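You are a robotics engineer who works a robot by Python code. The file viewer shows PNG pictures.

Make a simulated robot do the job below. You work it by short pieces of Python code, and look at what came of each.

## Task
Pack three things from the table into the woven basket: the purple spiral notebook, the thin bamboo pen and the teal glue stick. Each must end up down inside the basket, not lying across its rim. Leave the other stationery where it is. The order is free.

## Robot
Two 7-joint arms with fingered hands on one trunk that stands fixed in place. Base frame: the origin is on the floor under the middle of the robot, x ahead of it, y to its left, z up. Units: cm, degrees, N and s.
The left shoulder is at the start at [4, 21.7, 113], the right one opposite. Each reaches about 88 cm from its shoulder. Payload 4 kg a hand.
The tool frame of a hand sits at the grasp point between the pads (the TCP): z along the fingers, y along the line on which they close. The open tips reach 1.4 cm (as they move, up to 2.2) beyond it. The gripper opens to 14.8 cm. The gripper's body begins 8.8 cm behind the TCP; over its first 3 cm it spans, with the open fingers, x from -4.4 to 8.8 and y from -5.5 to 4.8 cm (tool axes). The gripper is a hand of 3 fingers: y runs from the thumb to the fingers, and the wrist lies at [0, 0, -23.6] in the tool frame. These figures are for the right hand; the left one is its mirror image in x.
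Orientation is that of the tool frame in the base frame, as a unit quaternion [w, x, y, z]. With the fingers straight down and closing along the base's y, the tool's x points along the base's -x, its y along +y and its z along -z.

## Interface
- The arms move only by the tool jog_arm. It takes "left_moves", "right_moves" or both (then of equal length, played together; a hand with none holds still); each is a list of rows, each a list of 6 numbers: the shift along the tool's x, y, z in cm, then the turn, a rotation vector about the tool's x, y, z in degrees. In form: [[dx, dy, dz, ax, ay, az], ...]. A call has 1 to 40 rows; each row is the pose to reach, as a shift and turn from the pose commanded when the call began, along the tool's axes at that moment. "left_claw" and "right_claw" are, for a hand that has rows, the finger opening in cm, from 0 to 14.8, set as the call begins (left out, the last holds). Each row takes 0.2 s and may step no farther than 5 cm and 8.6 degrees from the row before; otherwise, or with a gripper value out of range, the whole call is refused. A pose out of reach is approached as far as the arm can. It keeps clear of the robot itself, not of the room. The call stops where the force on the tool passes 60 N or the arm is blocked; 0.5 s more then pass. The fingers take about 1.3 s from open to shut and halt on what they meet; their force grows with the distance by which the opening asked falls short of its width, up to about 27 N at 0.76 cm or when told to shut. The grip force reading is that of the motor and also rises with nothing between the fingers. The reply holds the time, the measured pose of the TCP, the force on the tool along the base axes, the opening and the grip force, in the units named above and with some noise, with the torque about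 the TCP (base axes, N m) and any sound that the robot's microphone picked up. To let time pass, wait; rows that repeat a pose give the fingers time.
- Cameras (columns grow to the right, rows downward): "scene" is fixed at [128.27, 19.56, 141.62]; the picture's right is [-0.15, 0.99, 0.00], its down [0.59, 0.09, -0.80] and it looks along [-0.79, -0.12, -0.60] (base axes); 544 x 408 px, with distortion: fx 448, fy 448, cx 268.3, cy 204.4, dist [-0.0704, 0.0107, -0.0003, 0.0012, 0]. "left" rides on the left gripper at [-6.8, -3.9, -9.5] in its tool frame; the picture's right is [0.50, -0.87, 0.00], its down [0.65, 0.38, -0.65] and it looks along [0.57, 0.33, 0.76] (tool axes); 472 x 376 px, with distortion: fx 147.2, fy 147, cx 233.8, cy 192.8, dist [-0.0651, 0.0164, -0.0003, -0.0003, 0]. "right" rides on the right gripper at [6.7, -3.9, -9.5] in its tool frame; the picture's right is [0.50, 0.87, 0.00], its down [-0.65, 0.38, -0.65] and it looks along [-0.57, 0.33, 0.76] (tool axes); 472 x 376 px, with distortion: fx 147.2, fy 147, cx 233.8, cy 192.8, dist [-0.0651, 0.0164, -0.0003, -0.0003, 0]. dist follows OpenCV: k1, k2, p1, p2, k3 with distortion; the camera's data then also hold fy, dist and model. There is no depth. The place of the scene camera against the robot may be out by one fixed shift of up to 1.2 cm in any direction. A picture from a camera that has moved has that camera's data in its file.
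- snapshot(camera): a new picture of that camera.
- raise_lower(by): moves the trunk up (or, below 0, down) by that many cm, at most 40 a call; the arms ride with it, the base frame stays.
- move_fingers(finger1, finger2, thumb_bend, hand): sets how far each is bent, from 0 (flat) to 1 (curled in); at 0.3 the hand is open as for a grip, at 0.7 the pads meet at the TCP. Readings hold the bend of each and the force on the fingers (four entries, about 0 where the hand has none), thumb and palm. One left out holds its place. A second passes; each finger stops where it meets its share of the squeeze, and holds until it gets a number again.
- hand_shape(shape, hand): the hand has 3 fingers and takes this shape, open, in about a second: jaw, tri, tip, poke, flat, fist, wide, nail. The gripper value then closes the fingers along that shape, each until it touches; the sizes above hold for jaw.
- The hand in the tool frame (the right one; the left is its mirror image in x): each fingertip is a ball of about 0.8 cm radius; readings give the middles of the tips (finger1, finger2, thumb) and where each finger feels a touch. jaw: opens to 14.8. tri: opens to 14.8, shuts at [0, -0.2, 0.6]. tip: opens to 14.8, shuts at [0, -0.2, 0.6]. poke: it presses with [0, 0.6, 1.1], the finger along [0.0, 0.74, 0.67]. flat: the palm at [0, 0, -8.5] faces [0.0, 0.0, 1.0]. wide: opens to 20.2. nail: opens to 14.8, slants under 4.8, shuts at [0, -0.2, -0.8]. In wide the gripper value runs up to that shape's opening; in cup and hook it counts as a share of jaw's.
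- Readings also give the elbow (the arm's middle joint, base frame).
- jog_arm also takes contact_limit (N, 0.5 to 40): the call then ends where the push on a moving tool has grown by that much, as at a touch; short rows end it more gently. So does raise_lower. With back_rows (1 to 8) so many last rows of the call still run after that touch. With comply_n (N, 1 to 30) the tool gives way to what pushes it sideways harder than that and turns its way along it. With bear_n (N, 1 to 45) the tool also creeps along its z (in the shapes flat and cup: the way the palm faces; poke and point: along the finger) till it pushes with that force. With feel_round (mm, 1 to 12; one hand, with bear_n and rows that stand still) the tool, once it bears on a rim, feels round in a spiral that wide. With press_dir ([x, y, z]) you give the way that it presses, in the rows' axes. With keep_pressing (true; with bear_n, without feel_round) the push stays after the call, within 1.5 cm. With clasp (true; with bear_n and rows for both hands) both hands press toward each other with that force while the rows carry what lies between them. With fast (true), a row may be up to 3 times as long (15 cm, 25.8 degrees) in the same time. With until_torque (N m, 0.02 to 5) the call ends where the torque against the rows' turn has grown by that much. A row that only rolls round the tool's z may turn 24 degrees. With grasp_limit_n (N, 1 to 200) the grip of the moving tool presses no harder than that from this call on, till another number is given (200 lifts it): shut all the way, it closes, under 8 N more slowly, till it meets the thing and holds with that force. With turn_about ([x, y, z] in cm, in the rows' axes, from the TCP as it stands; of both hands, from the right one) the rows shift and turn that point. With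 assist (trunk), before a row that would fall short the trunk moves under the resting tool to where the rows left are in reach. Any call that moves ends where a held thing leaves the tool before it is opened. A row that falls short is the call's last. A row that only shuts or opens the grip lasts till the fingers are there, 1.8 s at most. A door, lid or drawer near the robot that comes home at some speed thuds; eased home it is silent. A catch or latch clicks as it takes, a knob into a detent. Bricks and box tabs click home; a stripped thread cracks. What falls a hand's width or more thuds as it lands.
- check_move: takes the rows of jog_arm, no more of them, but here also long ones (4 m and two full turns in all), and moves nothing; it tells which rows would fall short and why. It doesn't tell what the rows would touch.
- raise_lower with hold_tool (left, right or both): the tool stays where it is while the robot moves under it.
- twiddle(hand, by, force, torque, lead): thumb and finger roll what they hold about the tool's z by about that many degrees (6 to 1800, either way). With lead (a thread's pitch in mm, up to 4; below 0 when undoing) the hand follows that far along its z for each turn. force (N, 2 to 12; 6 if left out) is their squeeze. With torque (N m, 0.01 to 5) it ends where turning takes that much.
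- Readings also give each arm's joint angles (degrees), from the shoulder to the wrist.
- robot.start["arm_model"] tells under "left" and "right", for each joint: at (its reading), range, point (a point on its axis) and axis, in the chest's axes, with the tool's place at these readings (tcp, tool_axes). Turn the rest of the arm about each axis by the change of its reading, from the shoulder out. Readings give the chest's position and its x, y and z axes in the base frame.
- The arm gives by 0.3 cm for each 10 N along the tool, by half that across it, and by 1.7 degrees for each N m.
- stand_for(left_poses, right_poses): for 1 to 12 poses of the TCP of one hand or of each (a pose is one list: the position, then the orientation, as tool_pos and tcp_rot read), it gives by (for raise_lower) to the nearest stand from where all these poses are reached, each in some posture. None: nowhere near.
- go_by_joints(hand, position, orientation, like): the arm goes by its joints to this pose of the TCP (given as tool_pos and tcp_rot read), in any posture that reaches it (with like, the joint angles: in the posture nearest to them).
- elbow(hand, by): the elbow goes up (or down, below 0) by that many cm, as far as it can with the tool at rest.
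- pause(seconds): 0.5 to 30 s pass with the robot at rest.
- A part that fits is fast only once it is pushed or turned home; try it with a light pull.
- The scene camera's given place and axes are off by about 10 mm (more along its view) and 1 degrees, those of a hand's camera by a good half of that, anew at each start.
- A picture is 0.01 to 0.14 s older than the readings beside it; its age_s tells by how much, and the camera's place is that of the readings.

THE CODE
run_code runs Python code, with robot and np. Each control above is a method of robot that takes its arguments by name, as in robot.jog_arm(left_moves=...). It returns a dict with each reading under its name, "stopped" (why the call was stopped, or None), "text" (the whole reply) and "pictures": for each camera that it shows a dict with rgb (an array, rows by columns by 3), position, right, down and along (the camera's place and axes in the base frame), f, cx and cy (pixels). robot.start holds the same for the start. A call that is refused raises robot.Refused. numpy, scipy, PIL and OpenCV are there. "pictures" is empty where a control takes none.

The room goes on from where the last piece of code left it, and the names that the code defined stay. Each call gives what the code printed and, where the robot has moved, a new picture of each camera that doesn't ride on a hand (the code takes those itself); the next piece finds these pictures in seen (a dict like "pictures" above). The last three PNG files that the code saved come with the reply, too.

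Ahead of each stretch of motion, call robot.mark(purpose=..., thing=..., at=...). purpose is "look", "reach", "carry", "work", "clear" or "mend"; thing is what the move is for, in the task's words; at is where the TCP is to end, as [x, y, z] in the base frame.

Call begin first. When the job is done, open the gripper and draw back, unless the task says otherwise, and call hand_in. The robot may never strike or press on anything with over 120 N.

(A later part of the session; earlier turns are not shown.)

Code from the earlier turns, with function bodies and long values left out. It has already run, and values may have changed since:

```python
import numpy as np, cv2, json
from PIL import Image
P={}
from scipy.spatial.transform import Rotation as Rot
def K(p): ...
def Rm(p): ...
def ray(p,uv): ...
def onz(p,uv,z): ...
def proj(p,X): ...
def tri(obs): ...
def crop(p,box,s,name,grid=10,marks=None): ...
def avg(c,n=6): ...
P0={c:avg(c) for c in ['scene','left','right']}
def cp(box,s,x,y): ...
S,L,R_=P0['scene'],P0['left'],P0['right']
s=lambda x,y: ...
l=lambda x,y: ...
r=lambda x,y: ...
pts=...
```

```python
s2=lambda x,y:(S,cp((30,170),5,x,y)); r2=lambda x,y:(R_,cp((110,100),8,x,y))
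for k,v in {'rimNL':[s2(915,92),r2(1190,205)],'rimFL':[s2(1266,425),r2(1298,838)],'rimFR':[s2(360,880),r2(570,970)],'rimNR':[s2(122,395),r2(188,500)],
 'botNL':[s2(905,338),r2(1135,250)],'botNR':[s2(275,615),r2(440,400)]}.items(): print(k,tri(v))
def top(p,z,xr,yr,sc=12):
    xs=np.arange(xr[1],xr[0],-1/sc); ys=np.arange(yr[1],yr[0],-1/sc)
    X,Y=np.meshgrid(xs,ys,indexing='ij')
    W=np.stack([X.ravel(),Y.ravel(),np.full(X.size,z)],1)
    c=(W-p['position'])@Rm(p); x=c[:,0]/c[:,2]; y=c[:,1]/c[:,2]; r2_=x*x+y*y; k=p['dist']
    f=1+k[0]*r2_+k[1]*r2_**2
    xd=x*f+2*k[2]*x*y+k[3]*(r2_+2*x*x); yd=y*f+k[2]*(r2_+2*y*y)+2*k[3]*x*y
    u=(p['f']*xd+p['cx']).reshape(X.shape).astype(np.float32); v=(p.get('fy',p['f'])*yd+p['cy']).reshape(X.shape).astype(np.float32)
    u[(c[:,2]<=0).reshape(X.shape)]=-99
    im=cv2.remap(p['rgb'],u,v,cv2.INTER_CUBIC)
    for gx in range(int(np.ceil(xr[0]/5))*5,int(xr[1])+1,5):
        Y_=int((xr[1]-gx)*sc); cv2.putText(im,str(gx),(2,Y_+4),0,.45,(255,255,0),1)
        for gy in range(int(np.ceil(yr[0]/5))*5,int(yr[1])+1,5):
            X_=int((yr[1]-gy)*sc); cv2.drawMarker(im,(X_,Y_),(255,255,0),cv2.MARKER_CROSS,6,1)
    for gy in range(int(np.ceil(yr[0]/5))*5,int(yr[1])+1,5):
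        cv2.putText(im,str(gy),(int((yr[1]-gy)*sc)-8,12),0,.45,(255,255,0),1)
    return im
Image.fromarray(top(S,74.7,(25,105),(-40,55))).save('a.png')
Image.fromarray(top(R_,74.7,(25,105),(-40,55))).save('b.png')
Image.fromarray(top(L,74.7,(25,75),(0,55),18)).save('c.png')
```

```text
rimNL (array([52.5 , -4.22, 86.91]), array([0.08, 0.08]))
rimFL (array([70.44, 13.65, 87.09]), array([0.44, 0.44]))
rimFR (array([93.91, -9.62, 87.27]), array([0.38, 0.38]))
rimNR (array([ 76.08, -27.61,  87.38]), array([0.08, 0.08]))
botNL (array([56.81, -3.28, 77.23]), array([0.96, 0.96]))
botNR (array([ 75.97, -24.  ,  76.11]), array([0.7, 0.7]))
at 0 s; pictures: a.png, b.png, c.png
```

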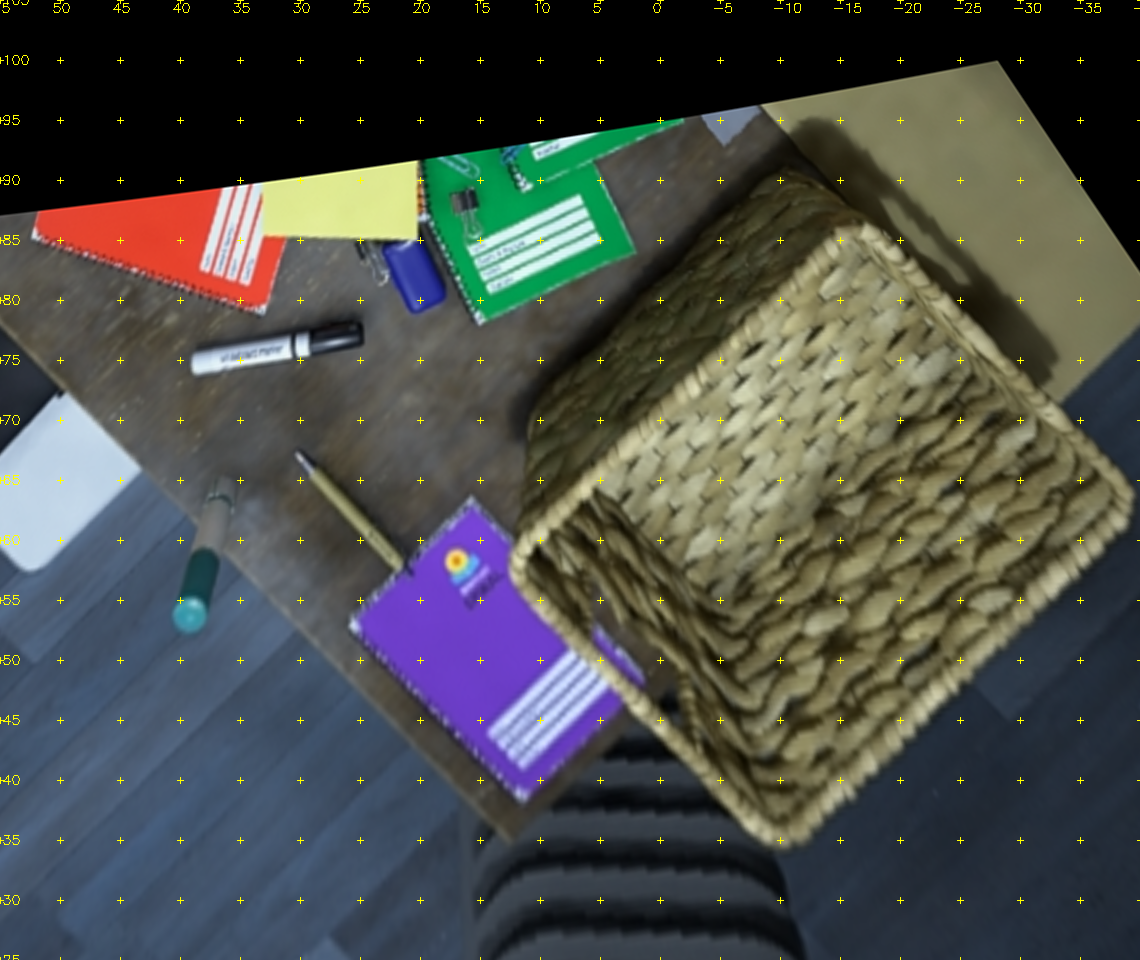

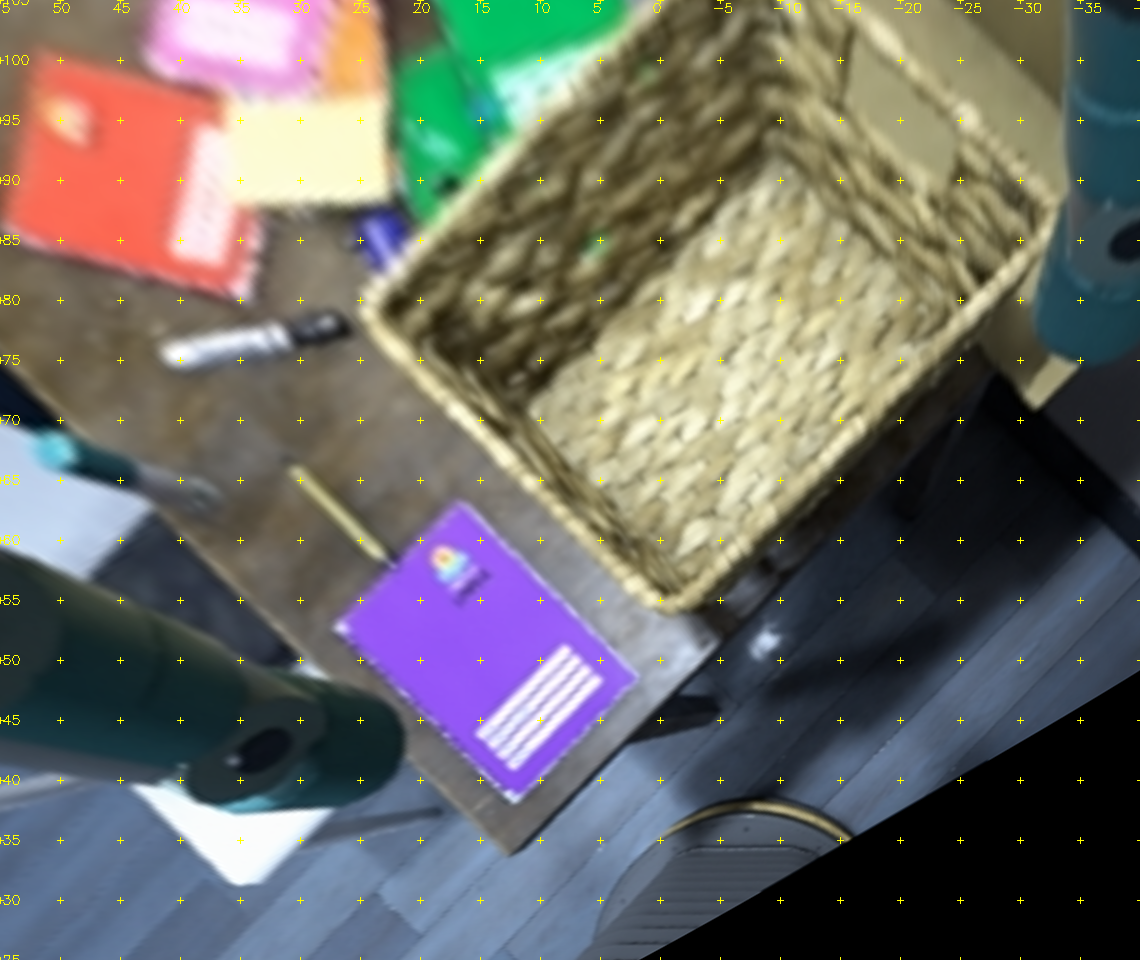

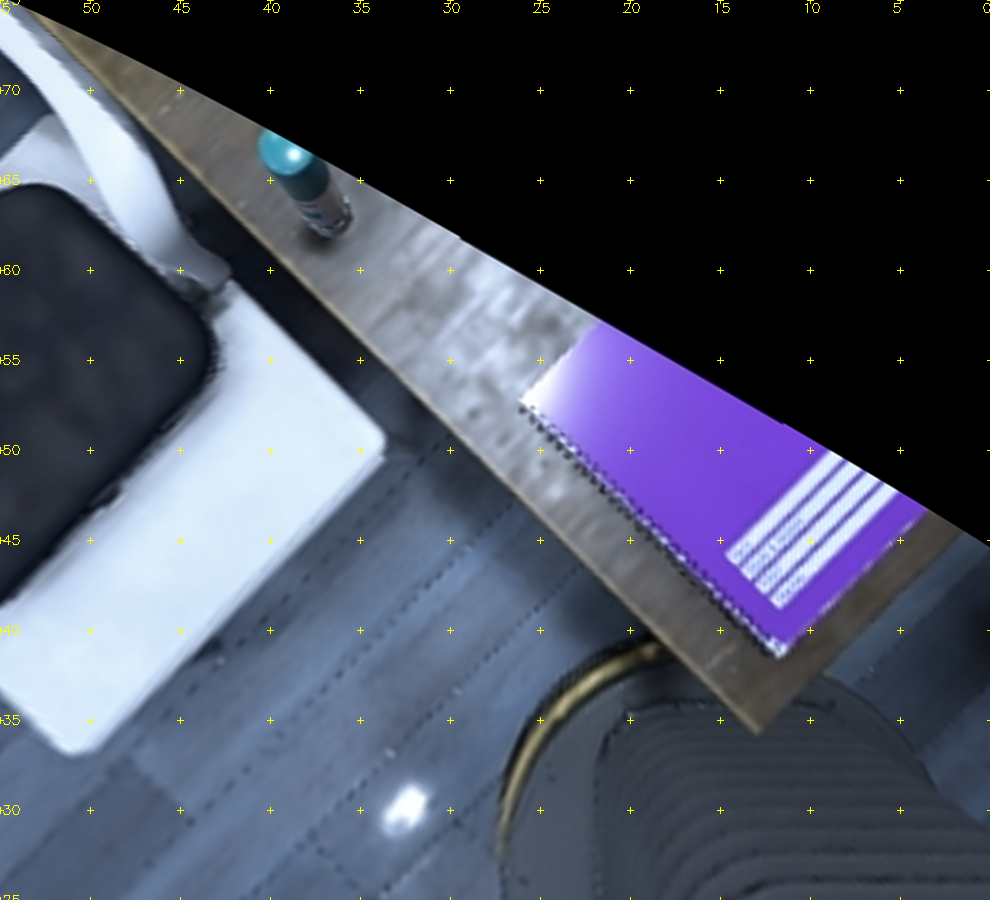

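```python
from scipy.optimize import least_squares
from scipy.spatial.transform import Slerp
U=np.array([1,1,0])/2**.5; V=np.array([-1,1,0])/2**.5; Z=np.array([0,0,1.])
def q2R(q): return Rot.from_quat([q[1],q[2],q[3],q[0]])
def R2q(R): q=R.as_quat(); return [float(q[3]),float(q[0]),float(q[1]),float(q[2])]
def Ryz(y,z):
    z=np.array(z,float);z/=np.linalg.norm(z);y=np.array(y,float);y=y-z*(y@z);y/=np.linalg.norm(y)
    return Rot.from_matrix(np.array([np.cross(y,z),y,z]).T)
def hdir(a): a=np.radians(a); return np.array([np.cos(a),np.sin(a),0])
def thumbup(yaw,pitch):
    h=hdir(yaw);p=np.radians(pitch); return Ryz(-Z*np.cos(p)-h*np.sin(p),h*np.cos(p)-Z*np.sin(p))
def down(yaw_y): return Ryz(hdir(yaw_y),-Z)
AM=robot.start['arm_model']; CH=np.array(robot.start['chest position']); CA=np.array(robot.start['chest axes']).T
def fk(h,q,dz=0):
    m=AM[h];R=np.eye(3);t=np.zeros(3);pts=[]
    for i in range(7):
        p=np.array(m['point'][i]);a=np.array(m['axis'][i]);pts.append(R@p+t)
        Ri=Rot.from_rotvec(a/np.linalg.norm(a)*np.radians(q[i]-m['at'][i])).as_matrix()
        t=t+R@(p-Ri@p);R=R@Ri
    f=lambda p:CA@p+CH+Z*dz
    return f(R@np.array(m['tcp'])+t),Rot.from_matrix(CA@R@np.array(m['tool_axes']).T),[f(p) for p in pts]
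def ik(h,p,R,q0,dz=0,w=.01):
    rg=np.array(AM[h]['range'])
    def res(q):
        a,b,_=fk(h,q,dz); return np.r_[a-p,(b*R.inv()).as_rotvec()*30,w*(q-q0)]
    s=least_squares(res,np.clip(q0,rg[:,0]+3.1,rg[:,1]-3.1),bounds=(rg[:,0]+3,rg[:,1]-3)); return s.x,np.linalg.norm(s.fun[:6])
st=robot.start
cmd={h:(np.array(st[h+'_tool_pos']),q2R(st[h+'_tcp_rot'])) for h in ['left','right']}
def torows(h,poses,base=None):
    p0,R0=base or cmd[h]
    return [[float(x) for x in np.r_[R0.inv().apply(np.array(p)-p0),np.degrees((R0.inv()*R).as_rotvec())]] for p,R in poses]
NC=np.array([73.2,-7,0])
seqR=[(np.array([42,-14,95.]),thumbup(20,40)),(np.array([34,-3,74.6]),thumbup(45,0)),(np.array([39.6,2.7,74.6]),thumbup(45,0)),(np.array([42,3,95.]),thumbup(35,0)),
 (NC+V*6+Z*100,thumbup(-45,30)),(NC+V*1+Z*88,thumbup(-45,42)),(NC+V*8+Z*80,thumbup(-45,65))]
for dz in [0,-10]:
    q=np.array(st['right_joint angles']);prev=cmd['right']
    for p,R in seqR:
        sl=Slerp([0,1],Rot.concatenate([prev[1],R]))
        for t in np.linspace(0,1,8)[1:]: q,e=ik('right',prev[0]+(p-prev[0])*t,sl(t),q,dz)
        print(dz,p.round(1),q.round(0),round(e,2),fk('right',q,dz)[2][3].round(0));prev=(p,R)
print(robot.check_move(right_moves=torows('right',seqR))['text'])
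print(robot.stand_for(right_poses=[list(map(float,p))+R2q(R) for p,R in seqR]))
```

```text
0 [ 42. -14.  95.] [ 106.   49. -114.  141. -160.   74.   66.] 6.41 [ 30. -47. 119.]
0 [34.  -3.  74.6] [ -28.   -3.   -1.  114. -104.   53. -109.] 0.02 [-10. -20.  79.]
0 [39.6  2.7 74.6] [ -19.   -9.   -6.  108. -112.   49. -104.] 0.0 [ -5. -16.  78.]
0 [42.  3. 95.] [ -14.  -20.  -11.  139. -161.   63.  -64.] 1.82 [-1. -9. 79.]
0 [ 69.   -2.8 100. ] [  67.  -20.  -40.   54.   18. -133.  -61.] 0.21 [ 36.  -7. 102.]
0 [72.5 -6.3 88. ] [  68.  -16.  -42.   35.   22. -110.  -66.] 0.01 [ 37. -10. 102.]
0 [67.5 -1.3 80. ] [  66.  -19.  -32.   30.   33. -109.  -69.] 0.0 [ 36.  -8. 102.]
-10 [ 42. -14.  95.] [ 116.   50.  -95.  141. -136.   85.   53.] 5.05 [ 27. -48. 114.]
-10 [34.  -3.  74.6] [ -19.   27.  -29.  135. -152.   17.  -22.] 0.02 [ -4. -37.  71.]
-10 [39.6  2.7 74.6] [  -9.   16.  -32.  127. -158.   26.  -25.] 0.0 [  1. -30.  67.]
-10 [42.  3. 95.] [  -2.  -20.   -8.  141. -161.   71.  -59.] 6.94 [ 6. -9. 69.]
-10 [ 69.   -2.8 100. ] [  42.  -20.   18.   68. -161.    4.  -41.] 35.73 [ 30. -10.  79.]
-10 [72.5 -6.3 88. ] [  76.  -15.  -40.   41.   32. -123.  -65.] 0.0 [ 38. -10.  97.]
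-10 [67.5 -1.3 80. ] [  72.  -19.  -28.   39.   43. -129.  -62.] 0.0 [37. -9. 95.]
right hand would fall short: row 1, 2, 3, 4, 5 (row 1: joint 4 at its end (1 is at the shoulder); short by 5.2 cm and 29.0 degrees; another posture of the arm reaches the last pose; with assist the robot looks for a place from which the rows are in reach)
right fingertips at the last pose, as now bent (base frame): [[60.0, -4.1, 77.8], [70.0, 6.0, 77.9], [72.9, -6.9, 83.1]]
{'stopped': None, 'text': 'by: None', 'by': None, 'pictures': {}}
at 0 s; pictures: scene
```

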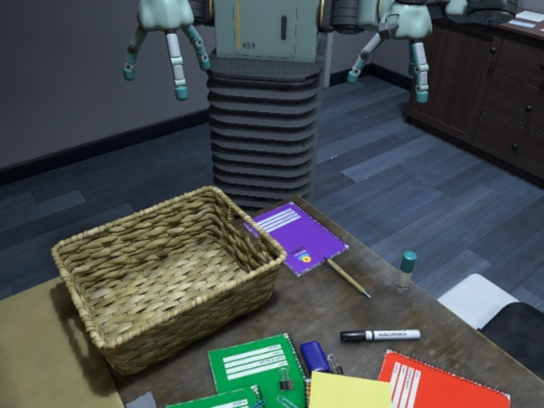

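```python
def pl(p,R): return list(map(float,p))+R2q(R)
for p,R in seqR:
    print(p.round(1),robot.stand_for(right_poses=[pl(p,R)])['text'])
def fastfk(h):
    m=AM[h];Pn=np.array(m['point']);An=np.array(m['axis']);An/=np.linalg.norm(An,axis=1)[:,None];at=np.array(m['at']);T=np.array(m['tcp']);TA=np.array(m['tool_axes']).T
    Ks=[np.array([[0,-a[2],a[1]],[a[2],0,-a[0]],[-a[1],a[0],0]]) for a in An];K2=[k@k for k in Ks];I=np.eye(3)
    def f(q,dz=0):
        R=CA.copy();t=CH+Z*dz;pts=np.zeros((7,3));ax=np.zeros((7,3));th=np.radians(q-at)
        for i in range(7):
            pts[i]=R@Pn[i]+t;ax[i]=R@An[i]
            R=R@(I+np.sin(th[i])*Ks[i]+(1-np.cos(th[i]))*K2[i]);t=pts[i]-R@Pn[i]
        p=R@T+t
        J=np.r_[np.cross(ax,p-pts).T,ax.T*30]*np.pi/180
        return p,R@TA,pts,J
    return f
FK={h:fastfk(h) for h in AM}
def ik2(h,p,R,q,dz=0,it=60,mar=3):
    rg=np.array(AM[h]['range']);lo=rg[:,0]+mar;hi=rg[:,1]-mar;q=np.clip(np.array(q,float),lo,hi);Rm_=R.as_matrix()
    for k in range(it):
        a,b,pts,J=FK[h](q,dz);e=np.r_[p-a,cv2.Rodrigues(Rm_@b.T)[0].ravel()*30]
        n=np.linalg.norm(e)
        if n<.02:break
        J=J.copy()
        for _ in range(3):
            dq=J.T@np.linalg.solve(J@J.T+np.eye(6)*.001,e)
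            bad=((q<=lo)&(dq<0))|((q>=hi)&(dq>0))
            if not bad.any():break
            J[:,bad]=0
        dq*=min(1,20/max(1e-9,np.abs(dq).max()));q=np.clip(q+dq,lo,hi)
    return q,n,pts
rng=np.random.default_rng(0)
def fam(h,p,R,dz=0,n=80):
    rg=np.array(AM[h]['range']);out=[]
    for i in range(n):
        q,e,pts=ik2(h,p,R,rng.uniform(rg[:,0],rg[:,1]),dz)
        if e<.05 and all(np.abs(q-o[0]).max()>14 for o in out): out.append((q,pts[3]))
    out.sort(key=lambda o:(o[0][5]>0,o[0][0]))
    for q,el in out: print('   ',q.round(0),el.round(0))
for nm,(p,R) in [('pre',seqR[1]),('grasp',seqR[2]),('place',seqR[5])]:
    print(nm);fam('right',p,R)
```

```text
[ 42. -14.  95.] by: -20.0
[34.  -3.  74.6] by: None
[39.6  2.7 74.6] by: -20.0
[42.  3. 95.] by: 0.0
[ 69.   -2.8 100. ] by: 0.0
[72.5 -6.3 88. ] by: None
[67.5 -1.3 80. ] by: None
pre
    [-28.   1.  -5. 114. 105. -47.  97.] [-10. -22.  79.]
    [-25. -20.  16. 114. 105. -79. 106.] [ -8. -10.  80.]
    [-25.  14. -17. 114. 110. -28.  88.] [ -8. -29.  79.]
    [-18.  28. -35. 114. 161.  -9.  34.] [ -4. -37.  81.]
    [ -15.   31.  -40.  114. -160.   -9.   -3.] [ -2. -39.  81.]
    [  -5.   39.  -57.  114. -103.  -22.  -48.] [  3. -42.  83.]
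    [  8.  43. -74. 114. -88. -36. -51.] [  9. -44.  85.]
    [  29.   43. -103.  114.  -72.  -59.  -46.] [ 17. -44.  88.]
    [  44.   38. -126.  114.  -59.  -80.  -37.] [ 24. -42.  90.]
    [ -28.   -5.    1.  114. -106.   56. -110.] [-10. -18.  79.]
    [ -26.  -20.   16.  114. -120.   79. -119.] [ -8. -10.  80.]
    [ -23.   18.  -23.  114.  -75.   21. -109.] [ -7. -32.  80.]
    [ -21.   24.  -29.  114.  -56.   13. -122.] [ -5. -35.  80.]
    [ -17.   29.  -36.  114.  -13.    8. -160.] [ -3. -38.  81.]
    [-14.  32. -41. 114.  26.   9. 162.] [ -2. -39.  81.]
    [ -9.  36. -51. 114.  58.  16. 130.] [  1. -41.  82.]
    [  6.  43. -72. 114.  73.  35. 111.] [  8. -44.  84.]
    [  28.   43. -102.  114.   76.   59.  103.] [ 17. -44.  87.]
    [  47.   36. -130.  114.   75.   84.   96.] [ 25. -41.  90.]
    [  55.   29. -144.  114.   73.  100.   92.] [ 30. -38.  92.]
grasp
    [-19. -19.   5. 108.  94. -65. 103.] [ -4. -10.  79.]
    [-18.  -2. -13. 108.  94. -39. 101.] [ -4. -20.  77.]
    [ -6.  21. -41. 108. 161.  -2.  31.] [  3. -33.  78.]
    [  -6.   22.  -42.  108. -157.   -2.  -10.] [  3. -33.  78.]
    [  -5.   22.  -43.  108. -130.   -2.  -36.] [  3. -34.  78.]
    [  3.  28. -56. 108. -88. -15. -66.] [  7. -37.  80.]
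    [ 25.  34. -89. 108. -70. -45. -55.] [ 18. -40.  84.]
    [  39.   33. -108.  108.  -60.  -63.  -46.] [ 24. -39.  87.]
    [  50.   28. -125.  108.  -49.  -79.  -36.] [ 29. -36.  90.]
    [  61.   18. -143.  108.  -34. -100.  -21.] [ 34. -31.  94.]
    [ -19.  -20.    6.  108. -122.   66. -113.] [ -4. -10.  79.]
    [ -16.    6.  -21.  108. -100.   27.  -94.] [ -3. -24.  77.]
    [  -8.   19.  -39.  108.  -71.    4. -101.] [  2. -32.  78.]
    [  -6.   21.  -41.  108.  -42.    2. -128.] [  2. -33.  78.]
    [  -6.   21.  -42.  108.   -9.    1. -160.] [  3. -33.  78.]
    [ -5.  22. -43. 108.  24.   2. 167.] [  3. -33.  78.]
    [ 29.  34. -95. 108.  86.  50. 101.] [ 20. -40.  85.]
    [  44.   31. -116.  108.   86.   70.  100.] [ 26. -38.  89.]
    [  58.   22. -138.  108.   85.   93.   98.] [ 32. -33.  93.]
place
    [  65.  -20.  -26.   35.    3. -106.  -73.] [ 36.  -8. 101.]
    [  70.  -14.  -52.   35.   32. -110.  -62.] [ 38. -10. 103.]
    [  79.  -11.  -83.   35.   62. -107.  -52.] [ 39. -12. 106.]
    [  85.  -11. -103.   35.   80. -101.  -49.] [ 39. -12. 109.]
    [  89.  -13. -118.   35.   92.  -94.  -49.] [ 39. -11. 111.]
    [  94.  -18. -144.   35.  113.  -82.  -51.] [ 38.  -9. 113.]
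    [ 65. -20. -26.  35. 116. 106.  39.] [ 36.  -8. 101.]
    [ 71. -14. -54.  35. 142. 110.  47.] [ 38. -10. 103.]
    [ 75. -12. -71.  35. 161. 109.  54.] [ 38. -11. 105.]
    [  86.  -11. -108.   35. -158.   99.   70.] [ 39. -12. 109.]
    [  89.  -13. -120.   35. -143.   93.   75.] [ 39. -11. 111.]
at 0 s; pictures: scene
```

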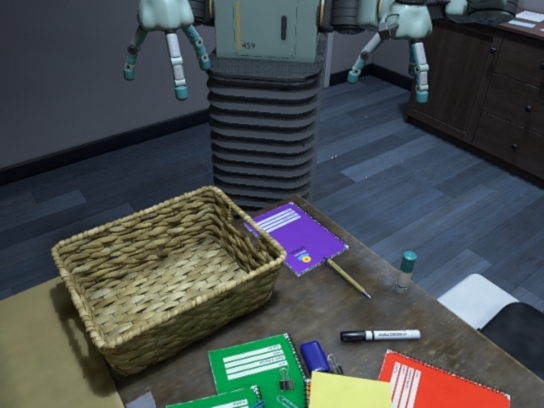

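```python
for p,R in [seqR[1],seqR[2],seqR[5],seqR[6]]:
    print(robot.check_move(right_moves=torows('right',[(p,R)]))['text'].split('\n')[0])
G=np.array([39.6,2.7,74.6])
def thumbdown(yaw,pitch): return thumbup(yaw,pitch)*Rot.from_euler('z',180,degrees=True)
for f in [thumbup,thumbdown]:
  for yaw in [45,55,65,75,85]:
    print(f.__name__,yaw,[robot.stand_for(right_poses=[pl(G-hdir(yaw)*b,f(yaw,0))])['by'] for b in [0,3,6,9]])
for f in [thumbup,thumbdown]:
  for yaw in [-45,-35,-25,-15,0,45]:
    print(f.__name__,yaw,[robot.stand_for(right_poses=[pl(NC-hdir(yaw)*b+Z*z,f(yaw,pt))])['by'] for b,z,pt in [(3,88,40),(5,85,50),(8,80,65)]])
```

```text
right hand would fall short: row 1 (row 1: joint 4, 5, 7 at its end (1 is at the shoulder); short by 22.9 cm and 80.0 degrees; no clear posture reaches the last pose from here; it does with the tool turned by [-8.0, 8.0, 11.0] degrees about the base axes; with assist the robot looks for a place from which the rows are in reach)
right hand would fall short: row 1 (row 1: joint 5, 7 at its end (1 is at the shoulder); short by 21.5 cm and 77.0 degrees; the last pose is in reach with the trunk moved by -20.0 cm; with assist the robot looks for a place from which the rows are in reach)
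every row is in reach
every row is in reach
thumbup 45 [-20.0, None, None, None]
thumbup 55 [0.0, 0.0, 0.0, 0.0]
thumbup 65 [0.0, 0.0, 0.0, 0.0]
thumbup 75 [0.0, 0.0, 0.0, 0.0]
thumbup 85 [0.0, 0.0, 0.0, 0.0]
thumbdown 45 [None, None, None, None]
thumbdown 55 [0.0, 0.0, 0.0, 0.0]
thumbdown 65 [0.0, 0.0, 0.0, 0.0]
thumbdown 75 [0.0, 0.0, 0.0, 0.0]
thumbdown 85 [0.0, 0.0, 0.0, 0.0]
thumbup -45 [None, None, None]
thumbup -35 [-10.0, -10.0, -10.0]
thumbup -25 [-10.0, -10.0, -10.0]
thumbup -15 [-10.0, -10.0, -10.0]
thumbup 0 [0.0, 0.0, -10.0]
thumbup 45 [-10.0, -10.0, -10.0]
thumbdown -45 [None, None, None]
thumbdown -35 [-10.0, -10.0, -10.0]
thumbdown -25 [-10.0, -10.0, -10.0]
thumbdown -15 [-10.0, -10.0, -10.0]
thumbdown 0 [0.0, 0.0, -10.0]
thumbdown 45 [-10.0, -10.0, -10.0]
at 0 s; pictures: scene
```

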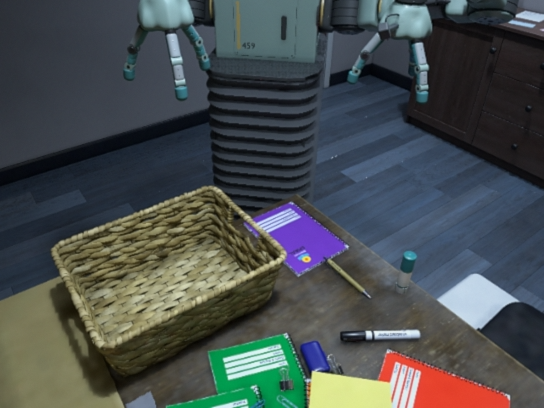

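```python
def uv(u,v,z): return U*u+V*v+Z*z
def touv(p): return np.array([p@U,p@V,p[2]]).round(2)
for dz in [-5,-10]:
    print('dz',dz,'pre');fam('right',G-hdir(62)*7,thumbup(62,0),dz,50)
    print('lift');fam('right',G+np.array([4,0,19]),thumbup(50,0),dz,50)
print('place');fam('right',NC+V*3+Z*88,thumbup(-28,40),-10,50)
for nm,p,R in [('slide',uv(49,-26.1,77),down(135)),('pen',np.array([62.3,25.7,75.]),down(135)),('glue',np.array([63.2,36.8,82.]),down(135)),('penplace',np.array([66,0,78.]),down(135))]:
    print(nm,robot.stand_for(left_poses=[pl(p,R)])['by']);fam('left',p,R,-10,20)
```

```text
dz -5 pre
    [ -10.  -20.   25.  117.  115. -114.  137.] [  1. -10.  73.]
    [ -0.  41. -43. 117. 139. -16.  77.] [  6. -44.  79.]
    [  13.   48.  -63.  117. -145.  -13.    4.] [ 11. -47.  83.]
    [  17.   50.  -69.  117. -129.  -16.   -9.] [ 13. -48.  84.]
    [  41.   51. -102.  117.  -94.  -37.  -28.] [ 20. -48.  88.]
    [  64.   42. -135.  117.  -74.  -63.  -24.] [ 29. -45.  94.]
    [ -15.   13.   -6.  117. -104.   60.  -93.] [ -2. -29.  73.]
    [ -12.  -14.   18.  117. -132.  102. -111.] [ -1. -14.  72.]
    [  10.   47.  -59.  117.   14.   12. -169.] [ 10. -47.  82.]
    [ 17.  50. -69. 117.  43.  16. 163.] [ 13. -48.  84.]
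    [  54.   48. -120.  117.   71.   50.  127.] [ 25. -47.  91.]
    [  69.   38. -144.  117.   71.   73.  118.] [ 31. -42.  95.]
lift
    [  16.   20.  -34.  140.   39.  -55. -156.] [ 16. -33.  75.]
    [  24.   28.  -44.  140.   26.  -50. -140.] [ 19. -37.  78.]
    [ 50.  40. -79. 140.  -5. -52. -94.] [ 27. -43.  89.]
    [  69.   40. -102.  140.  -16.  -61.  -69.] [ 32. -43.  97.]
    [  87.   34. -124.  140.  -20.  -75.  -47.] [ 36. -40. 105.]
    [  96.   27. -137.  140.  -19.  -86.  -32.] [ 38. -37. 109.]
    [   6.   -6.  -11.  140. -160.   79.  -48.] [ 11. -17.  72.]
    [   8.    4.  -19.  140. -161.   69.  -33.] [ 12. -23.  72.]
    [ 54.  41. -83. 140. 144.  53.  63.] [ 28. -43.  91.]
    [  81.   37. -117.  140.  122.   70.   87.] [ 34. -41. 102.]
dz -10 pre
    [-14.   7.  -0. 126. 103. -70. 135.] [ -2. -26.  67.]
    [  10.   49.  -55.  126. -160.   -3.   17.] [ 10. -48.  78.]
    [  12.   50.  -57.  126. -134.   -3.   -9.] [ 11. -48.  78.]
    [  18.   52.  -65.  126. -101.   -9.  -37.] [ 13. -49.  80.]
    [  61.   50. -122.  126.  -75.  -48.  -34.] [ 26. -48.  89.]
    [  75.   41. -144.  126.  -65.  -69.  -26.] [ 31. -44.  93.]
    [ -11.  -11.   15.  126. -131.   99.  -98.] [ -0. -16.  67.]
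    [  -8.  -20.   24.  126. -143.  116. -109.] [  2. -10.  68.]
    [  4.  46. -46. 126. -74.   7. -76.] [  8. -46.  76.]
    [  11.   50.  -55.  126.   23.    3. -169.] [ 11. -48.  78.]
    [ 12.  50. -57. 126.  45.   4. 169.] [ 11. -48.  78.]
    [ 28.  54. -79. 126.  80.  18. 130.] [ 16. -49.  82.]
    [ 44.  54. -99. 126.  81.  32. 125.] [ 20. -50.  85.]
    [  68.   47. -133.  126.   79.   57.  118.] [ 28. -47.  91.]
lift
place
    [  60.  -19.  -20.   68.    8. -118.  -97.] [35. -9. 88.]
    [  63.  -12.  -33.   68.   25. -125.  -84.] [ 37. -12.  89.]
    [  80.    1.  -70.   68.   65. -124.  -57.] [ 40. -19.  97.]
    [  98.    2. -104.   68.   85. -103.  -49.] [ 40. -20. 107.]
    [ 116.  -11. -144.   68.  105.  -69.  -52.] [ 37. -13. 116.]
    [ 59. -20. -18.  68. 107. 118.   3.] [35. -8. 88.]
    [ 64. -11. -36.  68. 120. 126.  10.] [ 37. -13.  90.]
    [ 78.   0. -66.  68. 153. 125.  33.] [ 40. -19.  96.]
    [  98.    2. -105.   68. -159.  103.   67.] [ 40. -20. 107.]
    [ 107.   -2. -123.   68. -138.   88.   80.] [ 39. -18. 112.]
slide 0.0
    [  63.   24.  -49.   92.  135. -161. -101.] [35. 35. 89.]
    [ 102.   30. -114.   92.  125.  -85. -142.] [ 37.  37. 109.]
    [  71.   29.  -64.   92. -157.  135.  -39.] [36. 37. 93.]
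    [  78.   31.  -76.   92. -142.  122.  -28.] [36. 38. 97.]
pen -10.0
    [  61.   15.  -22.   62.  100. -159. -142.] [37. 30. 88.]
    [  65.  -13.   37.   61.   18. -148.  168.] [38. 16. 90.]
    [  82.   30.  -82.   62.  118. -110. -159.] [37. 37. 99.]
    [ 105.  -14.  138.   62. -108.  -72.  124.] [ 39.  15. 110.]
    [  82.   30.  -81.   62. -135.  111.  -50.] [37. 37. 99.]
    [  94.   29. -109.   62. -105.   91.  -42.] [ 37.  37. 104.]
    [ 107.   20. -144.   62.  -68.   71.  -43.] [ 38.  33. 111.]
glue -10.0
    [  85.   -5.   68.   49.  -26. -128.  140.] [ 41.  21. 101.]
    [  86.   35.  -72.   49.  120. -123. -169.] [ 36.  40. 102.]
    [104.  -4. 121.  49. -93. -92. 124.] [ 40.  22. 110.]
    [ 110.   28. -144.   49.  159.  -86.  165.] [ 36.  37. 112.]
    [  83.   34.  -63.   49. -156.  129.  -79.] [ 36.  40. 100.]
    [  91.   35.  -86.   49. -131.  115.  -70.] [ 36.  40. 104.]
    [ 100.   34. -110.   49. -106.  102.  -64.] [ 36.  40. 107.]
    [ 106.   -3.  127.   49.   27.   89. -108.] [ 40.  22. 111.]
    [110.   2. 144.  49.  12.  82. -99.] [ 39.  25. 113.]
penplace None
at 0 s; pictures: scene
```

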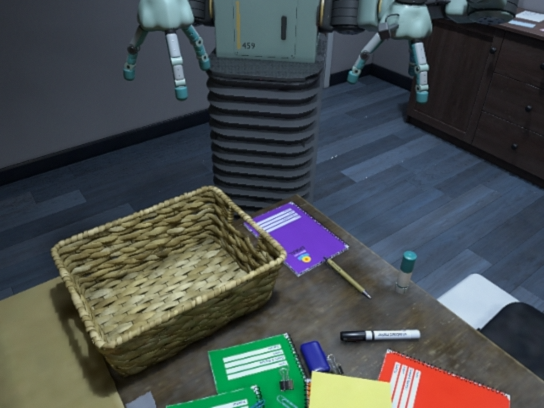

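```python
q0=np.array(st['right_joint angles'])
YG=62
pre=G-hdir(YG)*7
for zz in [74.6,82,90]:
  for seed in ([35,48,-95,115,-90,-35,-30],[50,45,-115,115,-80,-50,-28]):
    q1,e,pts=ik2('right',np.array([pre[0],pre[1],zz]),thumbup(YG,0),seed)
    print(zz,q1.round(0),round(e,2))
    for t in np.linspace(0,1,7):
        a,b,pts,J=FK['right'](q0+(q1-q0)*t)
        print('    ',a.round(0),'uv',touv(a).round(0),'z',b[:,2].round(2),'y',b[:,1].round(2))
```

```text
74.6 [  36.   47. -100.  106. -105.  -40.  -17.] 0.02
     [ 53. -10. 112.] uv [ 31. -45. 112.] z [ 0.  0. -1.] y [-0.  1.  0.]
     [ 59. -10.  99.] uv [ 35. -49.  99.] z [ 0.14  0.12 -0.98] y [-0.55  0.83  0.03]
     [61. -8. 88.] uv [ 38. -48.  88.] z [ 0.23  0.32 -0.92] y [-0.9   0.44 -0.07]
     [58. -5. 79.] uv [ 38. -44.  79.] z [ 0.28  0.56 -0.78] y [-0.95  0.04 -0.31]
     [52. -2. 74.] uv [ 35. -38.  74.] z [ 0.32  0.76 -0.57] y [-0.76 -0.16 -0.63]
     [45. -1. 73.] uv [ 30. -33.  73.] z [ 0.37  0.88 -0.29] y [-0.42 -0.12 -0.9 ]
     [36. -3. 75.] uv [ 23. -28.  75.] z [ 0.47  0.88 -0.  ] y [-0. -0. -1.]
74.6 [  48.   44. -118.  106.  -90.  -53.  -19.] 0.01
     [ 53. -10. 112.] uv [ 31. -45. 112.] z [ 0.  0. -1.] y [-0.  1.  0.]
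     [ 60. -10. 100.] uv [ 35. -49. 100.] z [ 0.15  0.11 -0.98] y [-0.57  0.82  0.01]
     [61. -7. 88.] uv [ 38. -48.  88.] z [ 0.23  0.32 -0.92] y [-0.91  0.39 -0.09]
     [58. -4. 80.] uv [ 38. -44.  80.] z [ 0.26  0.56 -0.79] y [-0.94 -0.02 -0.33]
     [52. -1. 74.] uv [ 36. -38.  74.] z [ 0.29  0.77 -0.56] y [-0.73 -0.2  -0.65]
     [44. -1. 73.] uv [ 30. -32.  73.] z [ 0.35  0.89 -0.28] y [-0.4  -0.13 -0.91]
     [36. -3. 75.] uv [ 23. -28.  75.] z [ 0.47  0.88 -0.  ] y [-0. -0. -1.]
82 [ 39.  53. -96. 121. -91. -31. -33.] 0.01
     [ 53. -10. 112.] uv [ 31. -45. 112.] z [ 0.  0. -1.] y [-0.  1.  0.]
     [ 57.  -9. 100.] uv [ 34. -47. 100.] z [ 0.09  0.14 -0.99] y [-0.61  0.79  0.06]
     [57. -7. 89.] uv [ 36. -45.  90.] z [ 0.14  0.37 -0.92] y [-0.94  0.33 -0.01]
     [53. -3. 82.] uv [ 35. -40.  82.] z [ 0.16  0.61 -0.77] y [-0.96 -0.09 -0.27]
     [48. -1. 79.] uv [ 33. -34.  79.] z [ 0.2   0.82 -0.54] y [-0.75 -0.23 -0.63]
     [42. -1. 79.] uv [ 29. -30.  79.] z [ 0.3   0.92 -0.26] y [-0.4  -0.13 -0.91]
     [36. -3. 82.] uv [ 23. -28.  82.] z [ 0.47  0.88 -0.  ] y [-0. -0. -1.]
82 [  55.   50. -117.  121.  -81.  -46.  -31.] 0.0
     [ 53. -10. 112.] uv [ 31. -45. 112.] z [ 0.  0. -1.] y [-0.  1.  0.]
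     [ 58. -10. 100.] uv [ 34. -48. 100.] z [ 0.12  0.12 -0.99] y [-0.61  0.79  0.02]
     [58. -7. 90.] uv [ 36. -46.  90.] z [ 0.17  0.34 -0.92] y [-0.95  0.31 -0.07]
     [54. -3. 83.] uv [ 36. -41.  83.] z [ 0.18  0.6  -0.78] y [-0.94 -0.13 -0.31]
     [48. -1. 79.] uv [ 33. -34.  79.] z [ 0.2   0.81 -0.55] y [-0.71 -0.27 -0.65]
     [42. -0. 79.] uv [ 29. -30.  79.] z [ 0.29  0.92 -0.26] y [-0.38 -0.14 -0.91]
     [36. -3. 82.] uv [ 23. -28.  82.] z [ 0.47  0.88 -0.  ] y [-0. -0. -1.]
90 [ 43.  57. -91. 135. -65. -25. -57.] 0.01
     [ 53. -10. 112.] uv [ 31. -45. 112.] z [ 0.  0. -1.] y [-0.  1.  0.]
     [ 55.  -8. 101.] uv [ 33. -45. 101.] z [ 0.03  0.19 -0.98] y [-0.68  0.73  0.12]
     [53. -5. 92.] uv [ 34. -41.  92.] z [ 0.01  0.45 -0.89] y [-0.98  0.17  0.07]
     [48. -1. 87.] uv [ 33. -35.  87.] z [-0.    0.71 -0.71] y [-0.94 -0.24 -0.24]
     [43.  1. 86.] uv [ 31. -29.  86.] z [ 0.06  0.9  -0.44] y [-0.71 -0.28 -0.65]
     [39.  0. 88.] uv [ 28. -27.  88.] z [ 0.22  0.96 -0.18] y [-0.38 -0.08 -0.92]
     [36. -3. 90.] uv [ 23. -28.  90.] z [0.47 0.88 0.  ] y [ 0.  0. -1.]
90 [  62.   55. -115.  135.  -66.  -40.  -45.] 0.0
     [ 53. -10. 112.] uv [ 31. -45. 112.] z [ 0.  0. -1.] y [-0.  1.  0.]
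     [ 56.  -9. 102.] uv [ 33. -46. 102.] z [ 0.09  0.14 -0.99] y [-0.66  0.75  0.05]
     [55. -6. 93.] uv [ 34. -43.  93.] z [ 0.1   0.38 -0.92] y [-0.98  0.21 -0.03]
     [50. -2. 87.] uv [ 34. -37.  87.] z [ 0.08  0.65 -0.76] y [-0.93 -0.23 -0.3 ]
     [44.  0. 86.] uv [ 31. -31.  86.] z [ 0.1   0.86 -0.51] y [-0.68 -0.31 -0.66]
     [39.  0. 87.] uv [ 28. -28.  87.] z [ 0.23  0.95 -0.22] y [-0.36 -0.13 -0.92]
     [36. -3. 90.] uv [ 23. -28.  90.] z [0.47 0.88 0.  ] y [ 0.  0. -1.]
at 0 s; pictures: none, as the robot has not moved
```

```python
def jpath(h,q0,q1,ctrl,n,dz=0):
    p0=FK[h](q0,dz)[0];p1=FK[h](q1,dz)[0]
    ts=np.linspace(0,1,n+1)
    def Q(d,t): return q0+(q1-q0)*t+4*t*(1-t)*d[:7]+4*t*(1-t)*(2*t-1)*d[7:]
    def res(d):
        o=[]
        for t in ts[1:-1:2]:
            o+=list(FK[h](Q(d,t),dz)[0]-((1-t)**2*p0+2*t*(1-t)*ctrl+t*t*p1))
        return np.r_[o,d*.15]
    d=least_squares(res,np.zeros(14)).x
    return [Q(d,t) for t in ts]
pre=G-hdir(YG)*8
q1,e,_=ik2('right',pre,thumbup(YG,0),[40,48,-102,112,-90,-40,-25])
qs=jpath('right',q0,q1,np.array([38,-15,90.]),24)
posesR=[]
for q in qs[1:]:
    a,b,pts,J=FK['right'](q);posesR.append((a,Rot.from_matrix(b)))
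for q,(a,b) in list(zip(qs[1:],posesR))[::2]: print(q.round(0),a.round(0),touv(a).round(0),b.as_matrix()[:,2].round(2))
def steps(poses,base):
    ps=[base]+list(poses)
    return max(np.linalg.norm(b[0]-a[0]) for a,b in zip(ps,ps[1:])),max(np.degrees((a[1].inv()*b[1]).magnitude()) for a,b in zip(ps,ps[1:]))
print(steps(posesR,cmd['right']))
print(robot.check_move(right_moves=torows('right',posesR))['text'])
rest=[(G,thumbup(YG,0)),(G+[0,-1,8],thumbup(YG-3,0)),(G+[5,-2,18],thumbup(45,0)),(np.array([56,-4,98.]),thumbup(15,10)),(NC+V*5+Z*98,thumbup(-28,28)),(NC+V*3+Z*88,thumbup(-28,40)),(NC+V*7+Z*80,thumbup(-28,60))]
print(robot.check_move(right_moves=torows('right',posesR+rest))['text'])
```

```text
[ 114.   23.  -91.   80. -110.  122.   96.] [ 52. -10. 110.] [ 30. -44. 110.] [ 0.01  0.07 -1.  ]
[ 110.   32.  -89.   93. -104.  110.   86.] [ 50. -11. 107.] [ 28. -43. 107.] [ 0.02  0.19 -0.98]
[ 105.   39.  -88.  103. -100.   98.   76.] [ 48. -11. 104.] [ 26. -42. 104.] [ 0.03  0.31 -0.95]
[100.  46. -88. 112. -97.  86.  66.] [ 46. -12. 100.] [ 24. -41. 100.] [ 0.04  0.42 -0.91]
[ 94.  52. -89. 119. -96.  73.  56.] [ 44. -12.  96.] [ 23. -39.  96.] [ 0.05  0.53 -0.85]
[ 87.  57. -91. 124. -96.  59.  47.] [ 42. -11.  92.] [ 22. -38.  92.] [ 0.07  0.63 -0.77]
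[ 81.  60. -94. 127. -96.  45.  37.] [ 40. -10.  89.] [ 21. -36.  89.] [ 0.11  0.72 -0.68]
[ 74.  62. -97. 128. -97.  30.  27.] [ 39. -10.  87.] [ 21. -35.  87.] [ 0.16  0.8  -0.58]
[ 66.  62. -99. 127. -99.  14.  17.] [39. -9. 84.] [ 21. -33.  84.] [ 0.22  0.85 -0.47]
[  59.   61. -102.  124. -100.   -2.    7.] [38. -8. 81.] [ 21. -33.  81.] [ 0.29  0.89 -0.35]
[  51.   57. -104.  119. -101.  -18.   -2.] [37. -7. 79.] [ 22. -31.  79.] [ 0.37  0.9  -0.23]
[  43.   52. -106.  111. -101.  -36.  -12.] [37. -5. 76.] [ 22. -30.  76.] [ 0.44  0.9  -0.08]
(np.float64(2.2027695246586783), np.float64(11.95521768596563))
every row is in reach
right fingertips at the last pose, as now bent (base frame): [[42.3, -7.3, 70.6], [29.8, -0.6, 70.6], [36.0, -3.9, 82.9]]
every row is in reach
right fingertips at the last pose, as now bent (base frame): [[62.0, -6.9, 77.6], [68.7, 5.6, 77.6], [74.7, -5.7, 83.7]]
at 0 s; pictures: scene
```

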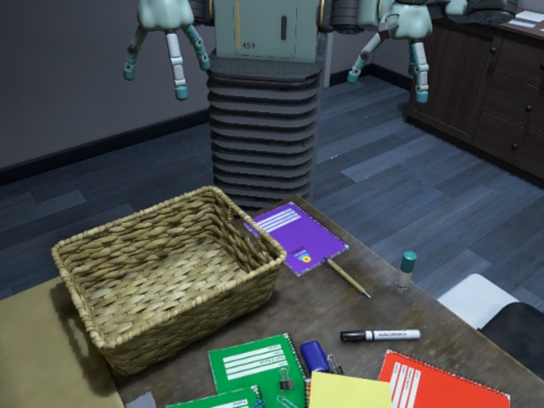

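```python
def resample(poses,n=None,dmax=3.5,amax=7.5,ease=True):
    P_=np.array([p for p,R in poses]);Rs=Rot.concatenate([R for p,R in poses])
    d=np.linalg.norm(np.diff(P_,axis=0),axis=1)/dmax;a=np.degrees((Rs[:-1].inv()*Rs[1:]).magnitude())/amax
    c=np.r_[0,np.cumsum(np.maximum(np.maximum(d,a),1e-6))]
    if n is None: n=int(np.ceil(c[-1]))+(2 if ease else 0)
    w=np.ones(n)
    if ease and n>=5: w[0]=w[-1]=.35;w[1]=w[-2]=.7
    t=np.clip(np.cumsum(w)/w.sum()*c[-1],0,c[-1]);sl=Slerp(c,Rs)
    return [(np.array([np.interp(x,c,P_[:,k]) for k in range(3)]),sl(x)) for x in t]
def smooth(keys,m=60):
    # bezier through control poses
    out=[]
    for t in np.linspace(0,1,m):
        ps=[np.array(p,float) for p,R in keys];Rs=[R for p,R in keys]
        while len(ps)>1:
            ps=[a+(b-a)*t for a,b in zip(ps,ps[1:])];Rs=[a*Rot.from_rotvec((a.inv()*b).as_rotvec()*t) for a,b in zip(Rs,Rs[1:])]
        out.append((ps[0],Rs[0]))
    return out
last=None
def show(r,hs=('left','right')):
    print('t',r.get('time'),'stopped',r['stopped'])
    for h in hs:
        if h+'_tool_pos' in r:
            p=np.array(r[h+'_tool_pos'])
            print(h,p,'uv',touv(p),'err',(p-cmd[h][0]).round(2),round(np.degrees((q2R(r[h+'_tcp_rot'])*cmd[h][1].inv()).magnitude()),1),'F',r[h+'_contact_force'],'T',r[h+'_ft_torque'],'gap',r[h+'_finger_gap'],r[h+'_finger_force'],'\n   q',r[h+'_joint angles'],'ff',r[h+'_finger forces'],'tips',r[h+'_fingertips'])
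    print([x for x in r['text'].split('\n') if not x.startswith(('left_','right_','chest axes','time'))])
def tips(r,h): return q2R(r[h+'_tcp_rot']).apply(np.array(r[h+'_fingertips']))+np.array(r[h+'_tool_pos'])
def go(left=None,right=None,quiet=False,**kw):
    global last
    a={}
    if left: a['left_moves']=torows('left',left)
    if right: a['right_moves']=torows('right',right)
    r=robot.jog_arm(**a,**kw);last=r
    for h,ps in (('left',left),('right',right)):
        if ps: cmd[h]=(np.array(ps[-1][0]),ps[-1][1])
    if not quiet: show(r,[h for h,ps in (('left',left),('right',right)) if ps])
    return r
def sync(h,r=None):
    r=r or last; cmd[h]=(np.array(r[h+'_tool_pos']),q2R(r[h+'_tcp_rot']))
G=uv(30,-27.3,74.6);pre=G-hdir(YG)*8
q1,e,_=ik2('right',pre,thumbup(YG,0),[40,48,-102,112,-90,-40,-25])
qs=jpath('right',q0,q1,np.array([38,-15,90.]),40)
pr=[cmd['right']]+[(FK['right'](q)[0],Rot.from_matrix(FK['right'](q)[1])) for q in qs[1:-1]]+[(pre,thumbup(YG,0))]
pr=resample(pr,amax=7.8)
hov=uv(49,-26.1,81)
pleft=resample(smooth([cmd['left'],(hov+Z*14,down(130)),(hov,down(135))]),n=len(pr))
print(len(pr),steps(pr,cmd['right']),steps(pleft,cmd['left']))
t=robot.check_move(left_moves=torows('left',pleft),right_moves=torows('right',pr))['text'];print(t)
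if 'short' not in t:
    robot.mark(purpose='reach',thing='purple spiral notebook',at=hov.tolist())
    go(left=pleft,right=pr,left_claw=7,right_claw=6)
    P1={c:avg(c,4) for c in ['scene','left','right']}
    crop(P1['left'],(0,0,472,376),3,'a.png',20);crop(P1['right'],(0,0,472,376),3,'b.png',20)
```

```text
27 (np.float64(2.1066522470847118), np.float64(7.549140846484293)) (np.float64(1.4010085768705887), np.float64(2.3342900031778067))
every row is in reach
left fingertips at the last pose, as now bent (base frame): [[55.2, 24.1, 80.5], [45.1, 14.0, 80.5], [58.8, 10.3, 80.5]]
right fingertips at the last pose, as now bent (base frame): [[43.2, -8.1, 70.6], [30.7, -1.4, 70.6], [37.0, -4.7, 82.9]]
t 6.7 stopped None
left [52.94 16.22 81.08] uv [ 48.9  -25.96  81.08] err [-0.16  0.03  0.08] 0.4 F [0.1, -0.1, 0.4] T [0.03, -0.02, 0.0] gap 6.85 0.1 
   q [72.7, 31.2, -77.1, 91.2, -143.0, 115.2, -25.8] ff [0.0, 0.1, 0.0, 0.0, 0.1, 0.0] tips [[-3.7, 2.09, 0.64], [3.65, 2.13, 0.59], [0.05, -4.31, 0.58]]
right [36.7  -5.15 74.71] uv [ 22.31 -29.59  74.71] err [-0.06  0.    0.11] 0.4 F [0.3, 0.8, 0.2] T [-0.03, 0.0, 0.0] gap 6.12 0.0 
   q [-8.7, 31.8, -28.3, 106.5, -62.7, 35.0, -114.2] ff [0.0, 0.0, 0.0, 0.1, 0.0, 0.1] tips [[3.35, 1.9, 0.66], [-3.27, 1.91, 0.61], [0.06, -3.81, 0.56]]
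["left joints allow a turn about the tool's z of: [160.0, -210.0]", "right joints allow a turn about the tool's z of: [360.0, -60.0]", 'trunk travel left (down, up): [-30.0, 20.6]', 'chest position: [0.52, -0.07, 112.73]']
at 7 s; pictures: scene, a.png, b.png
```

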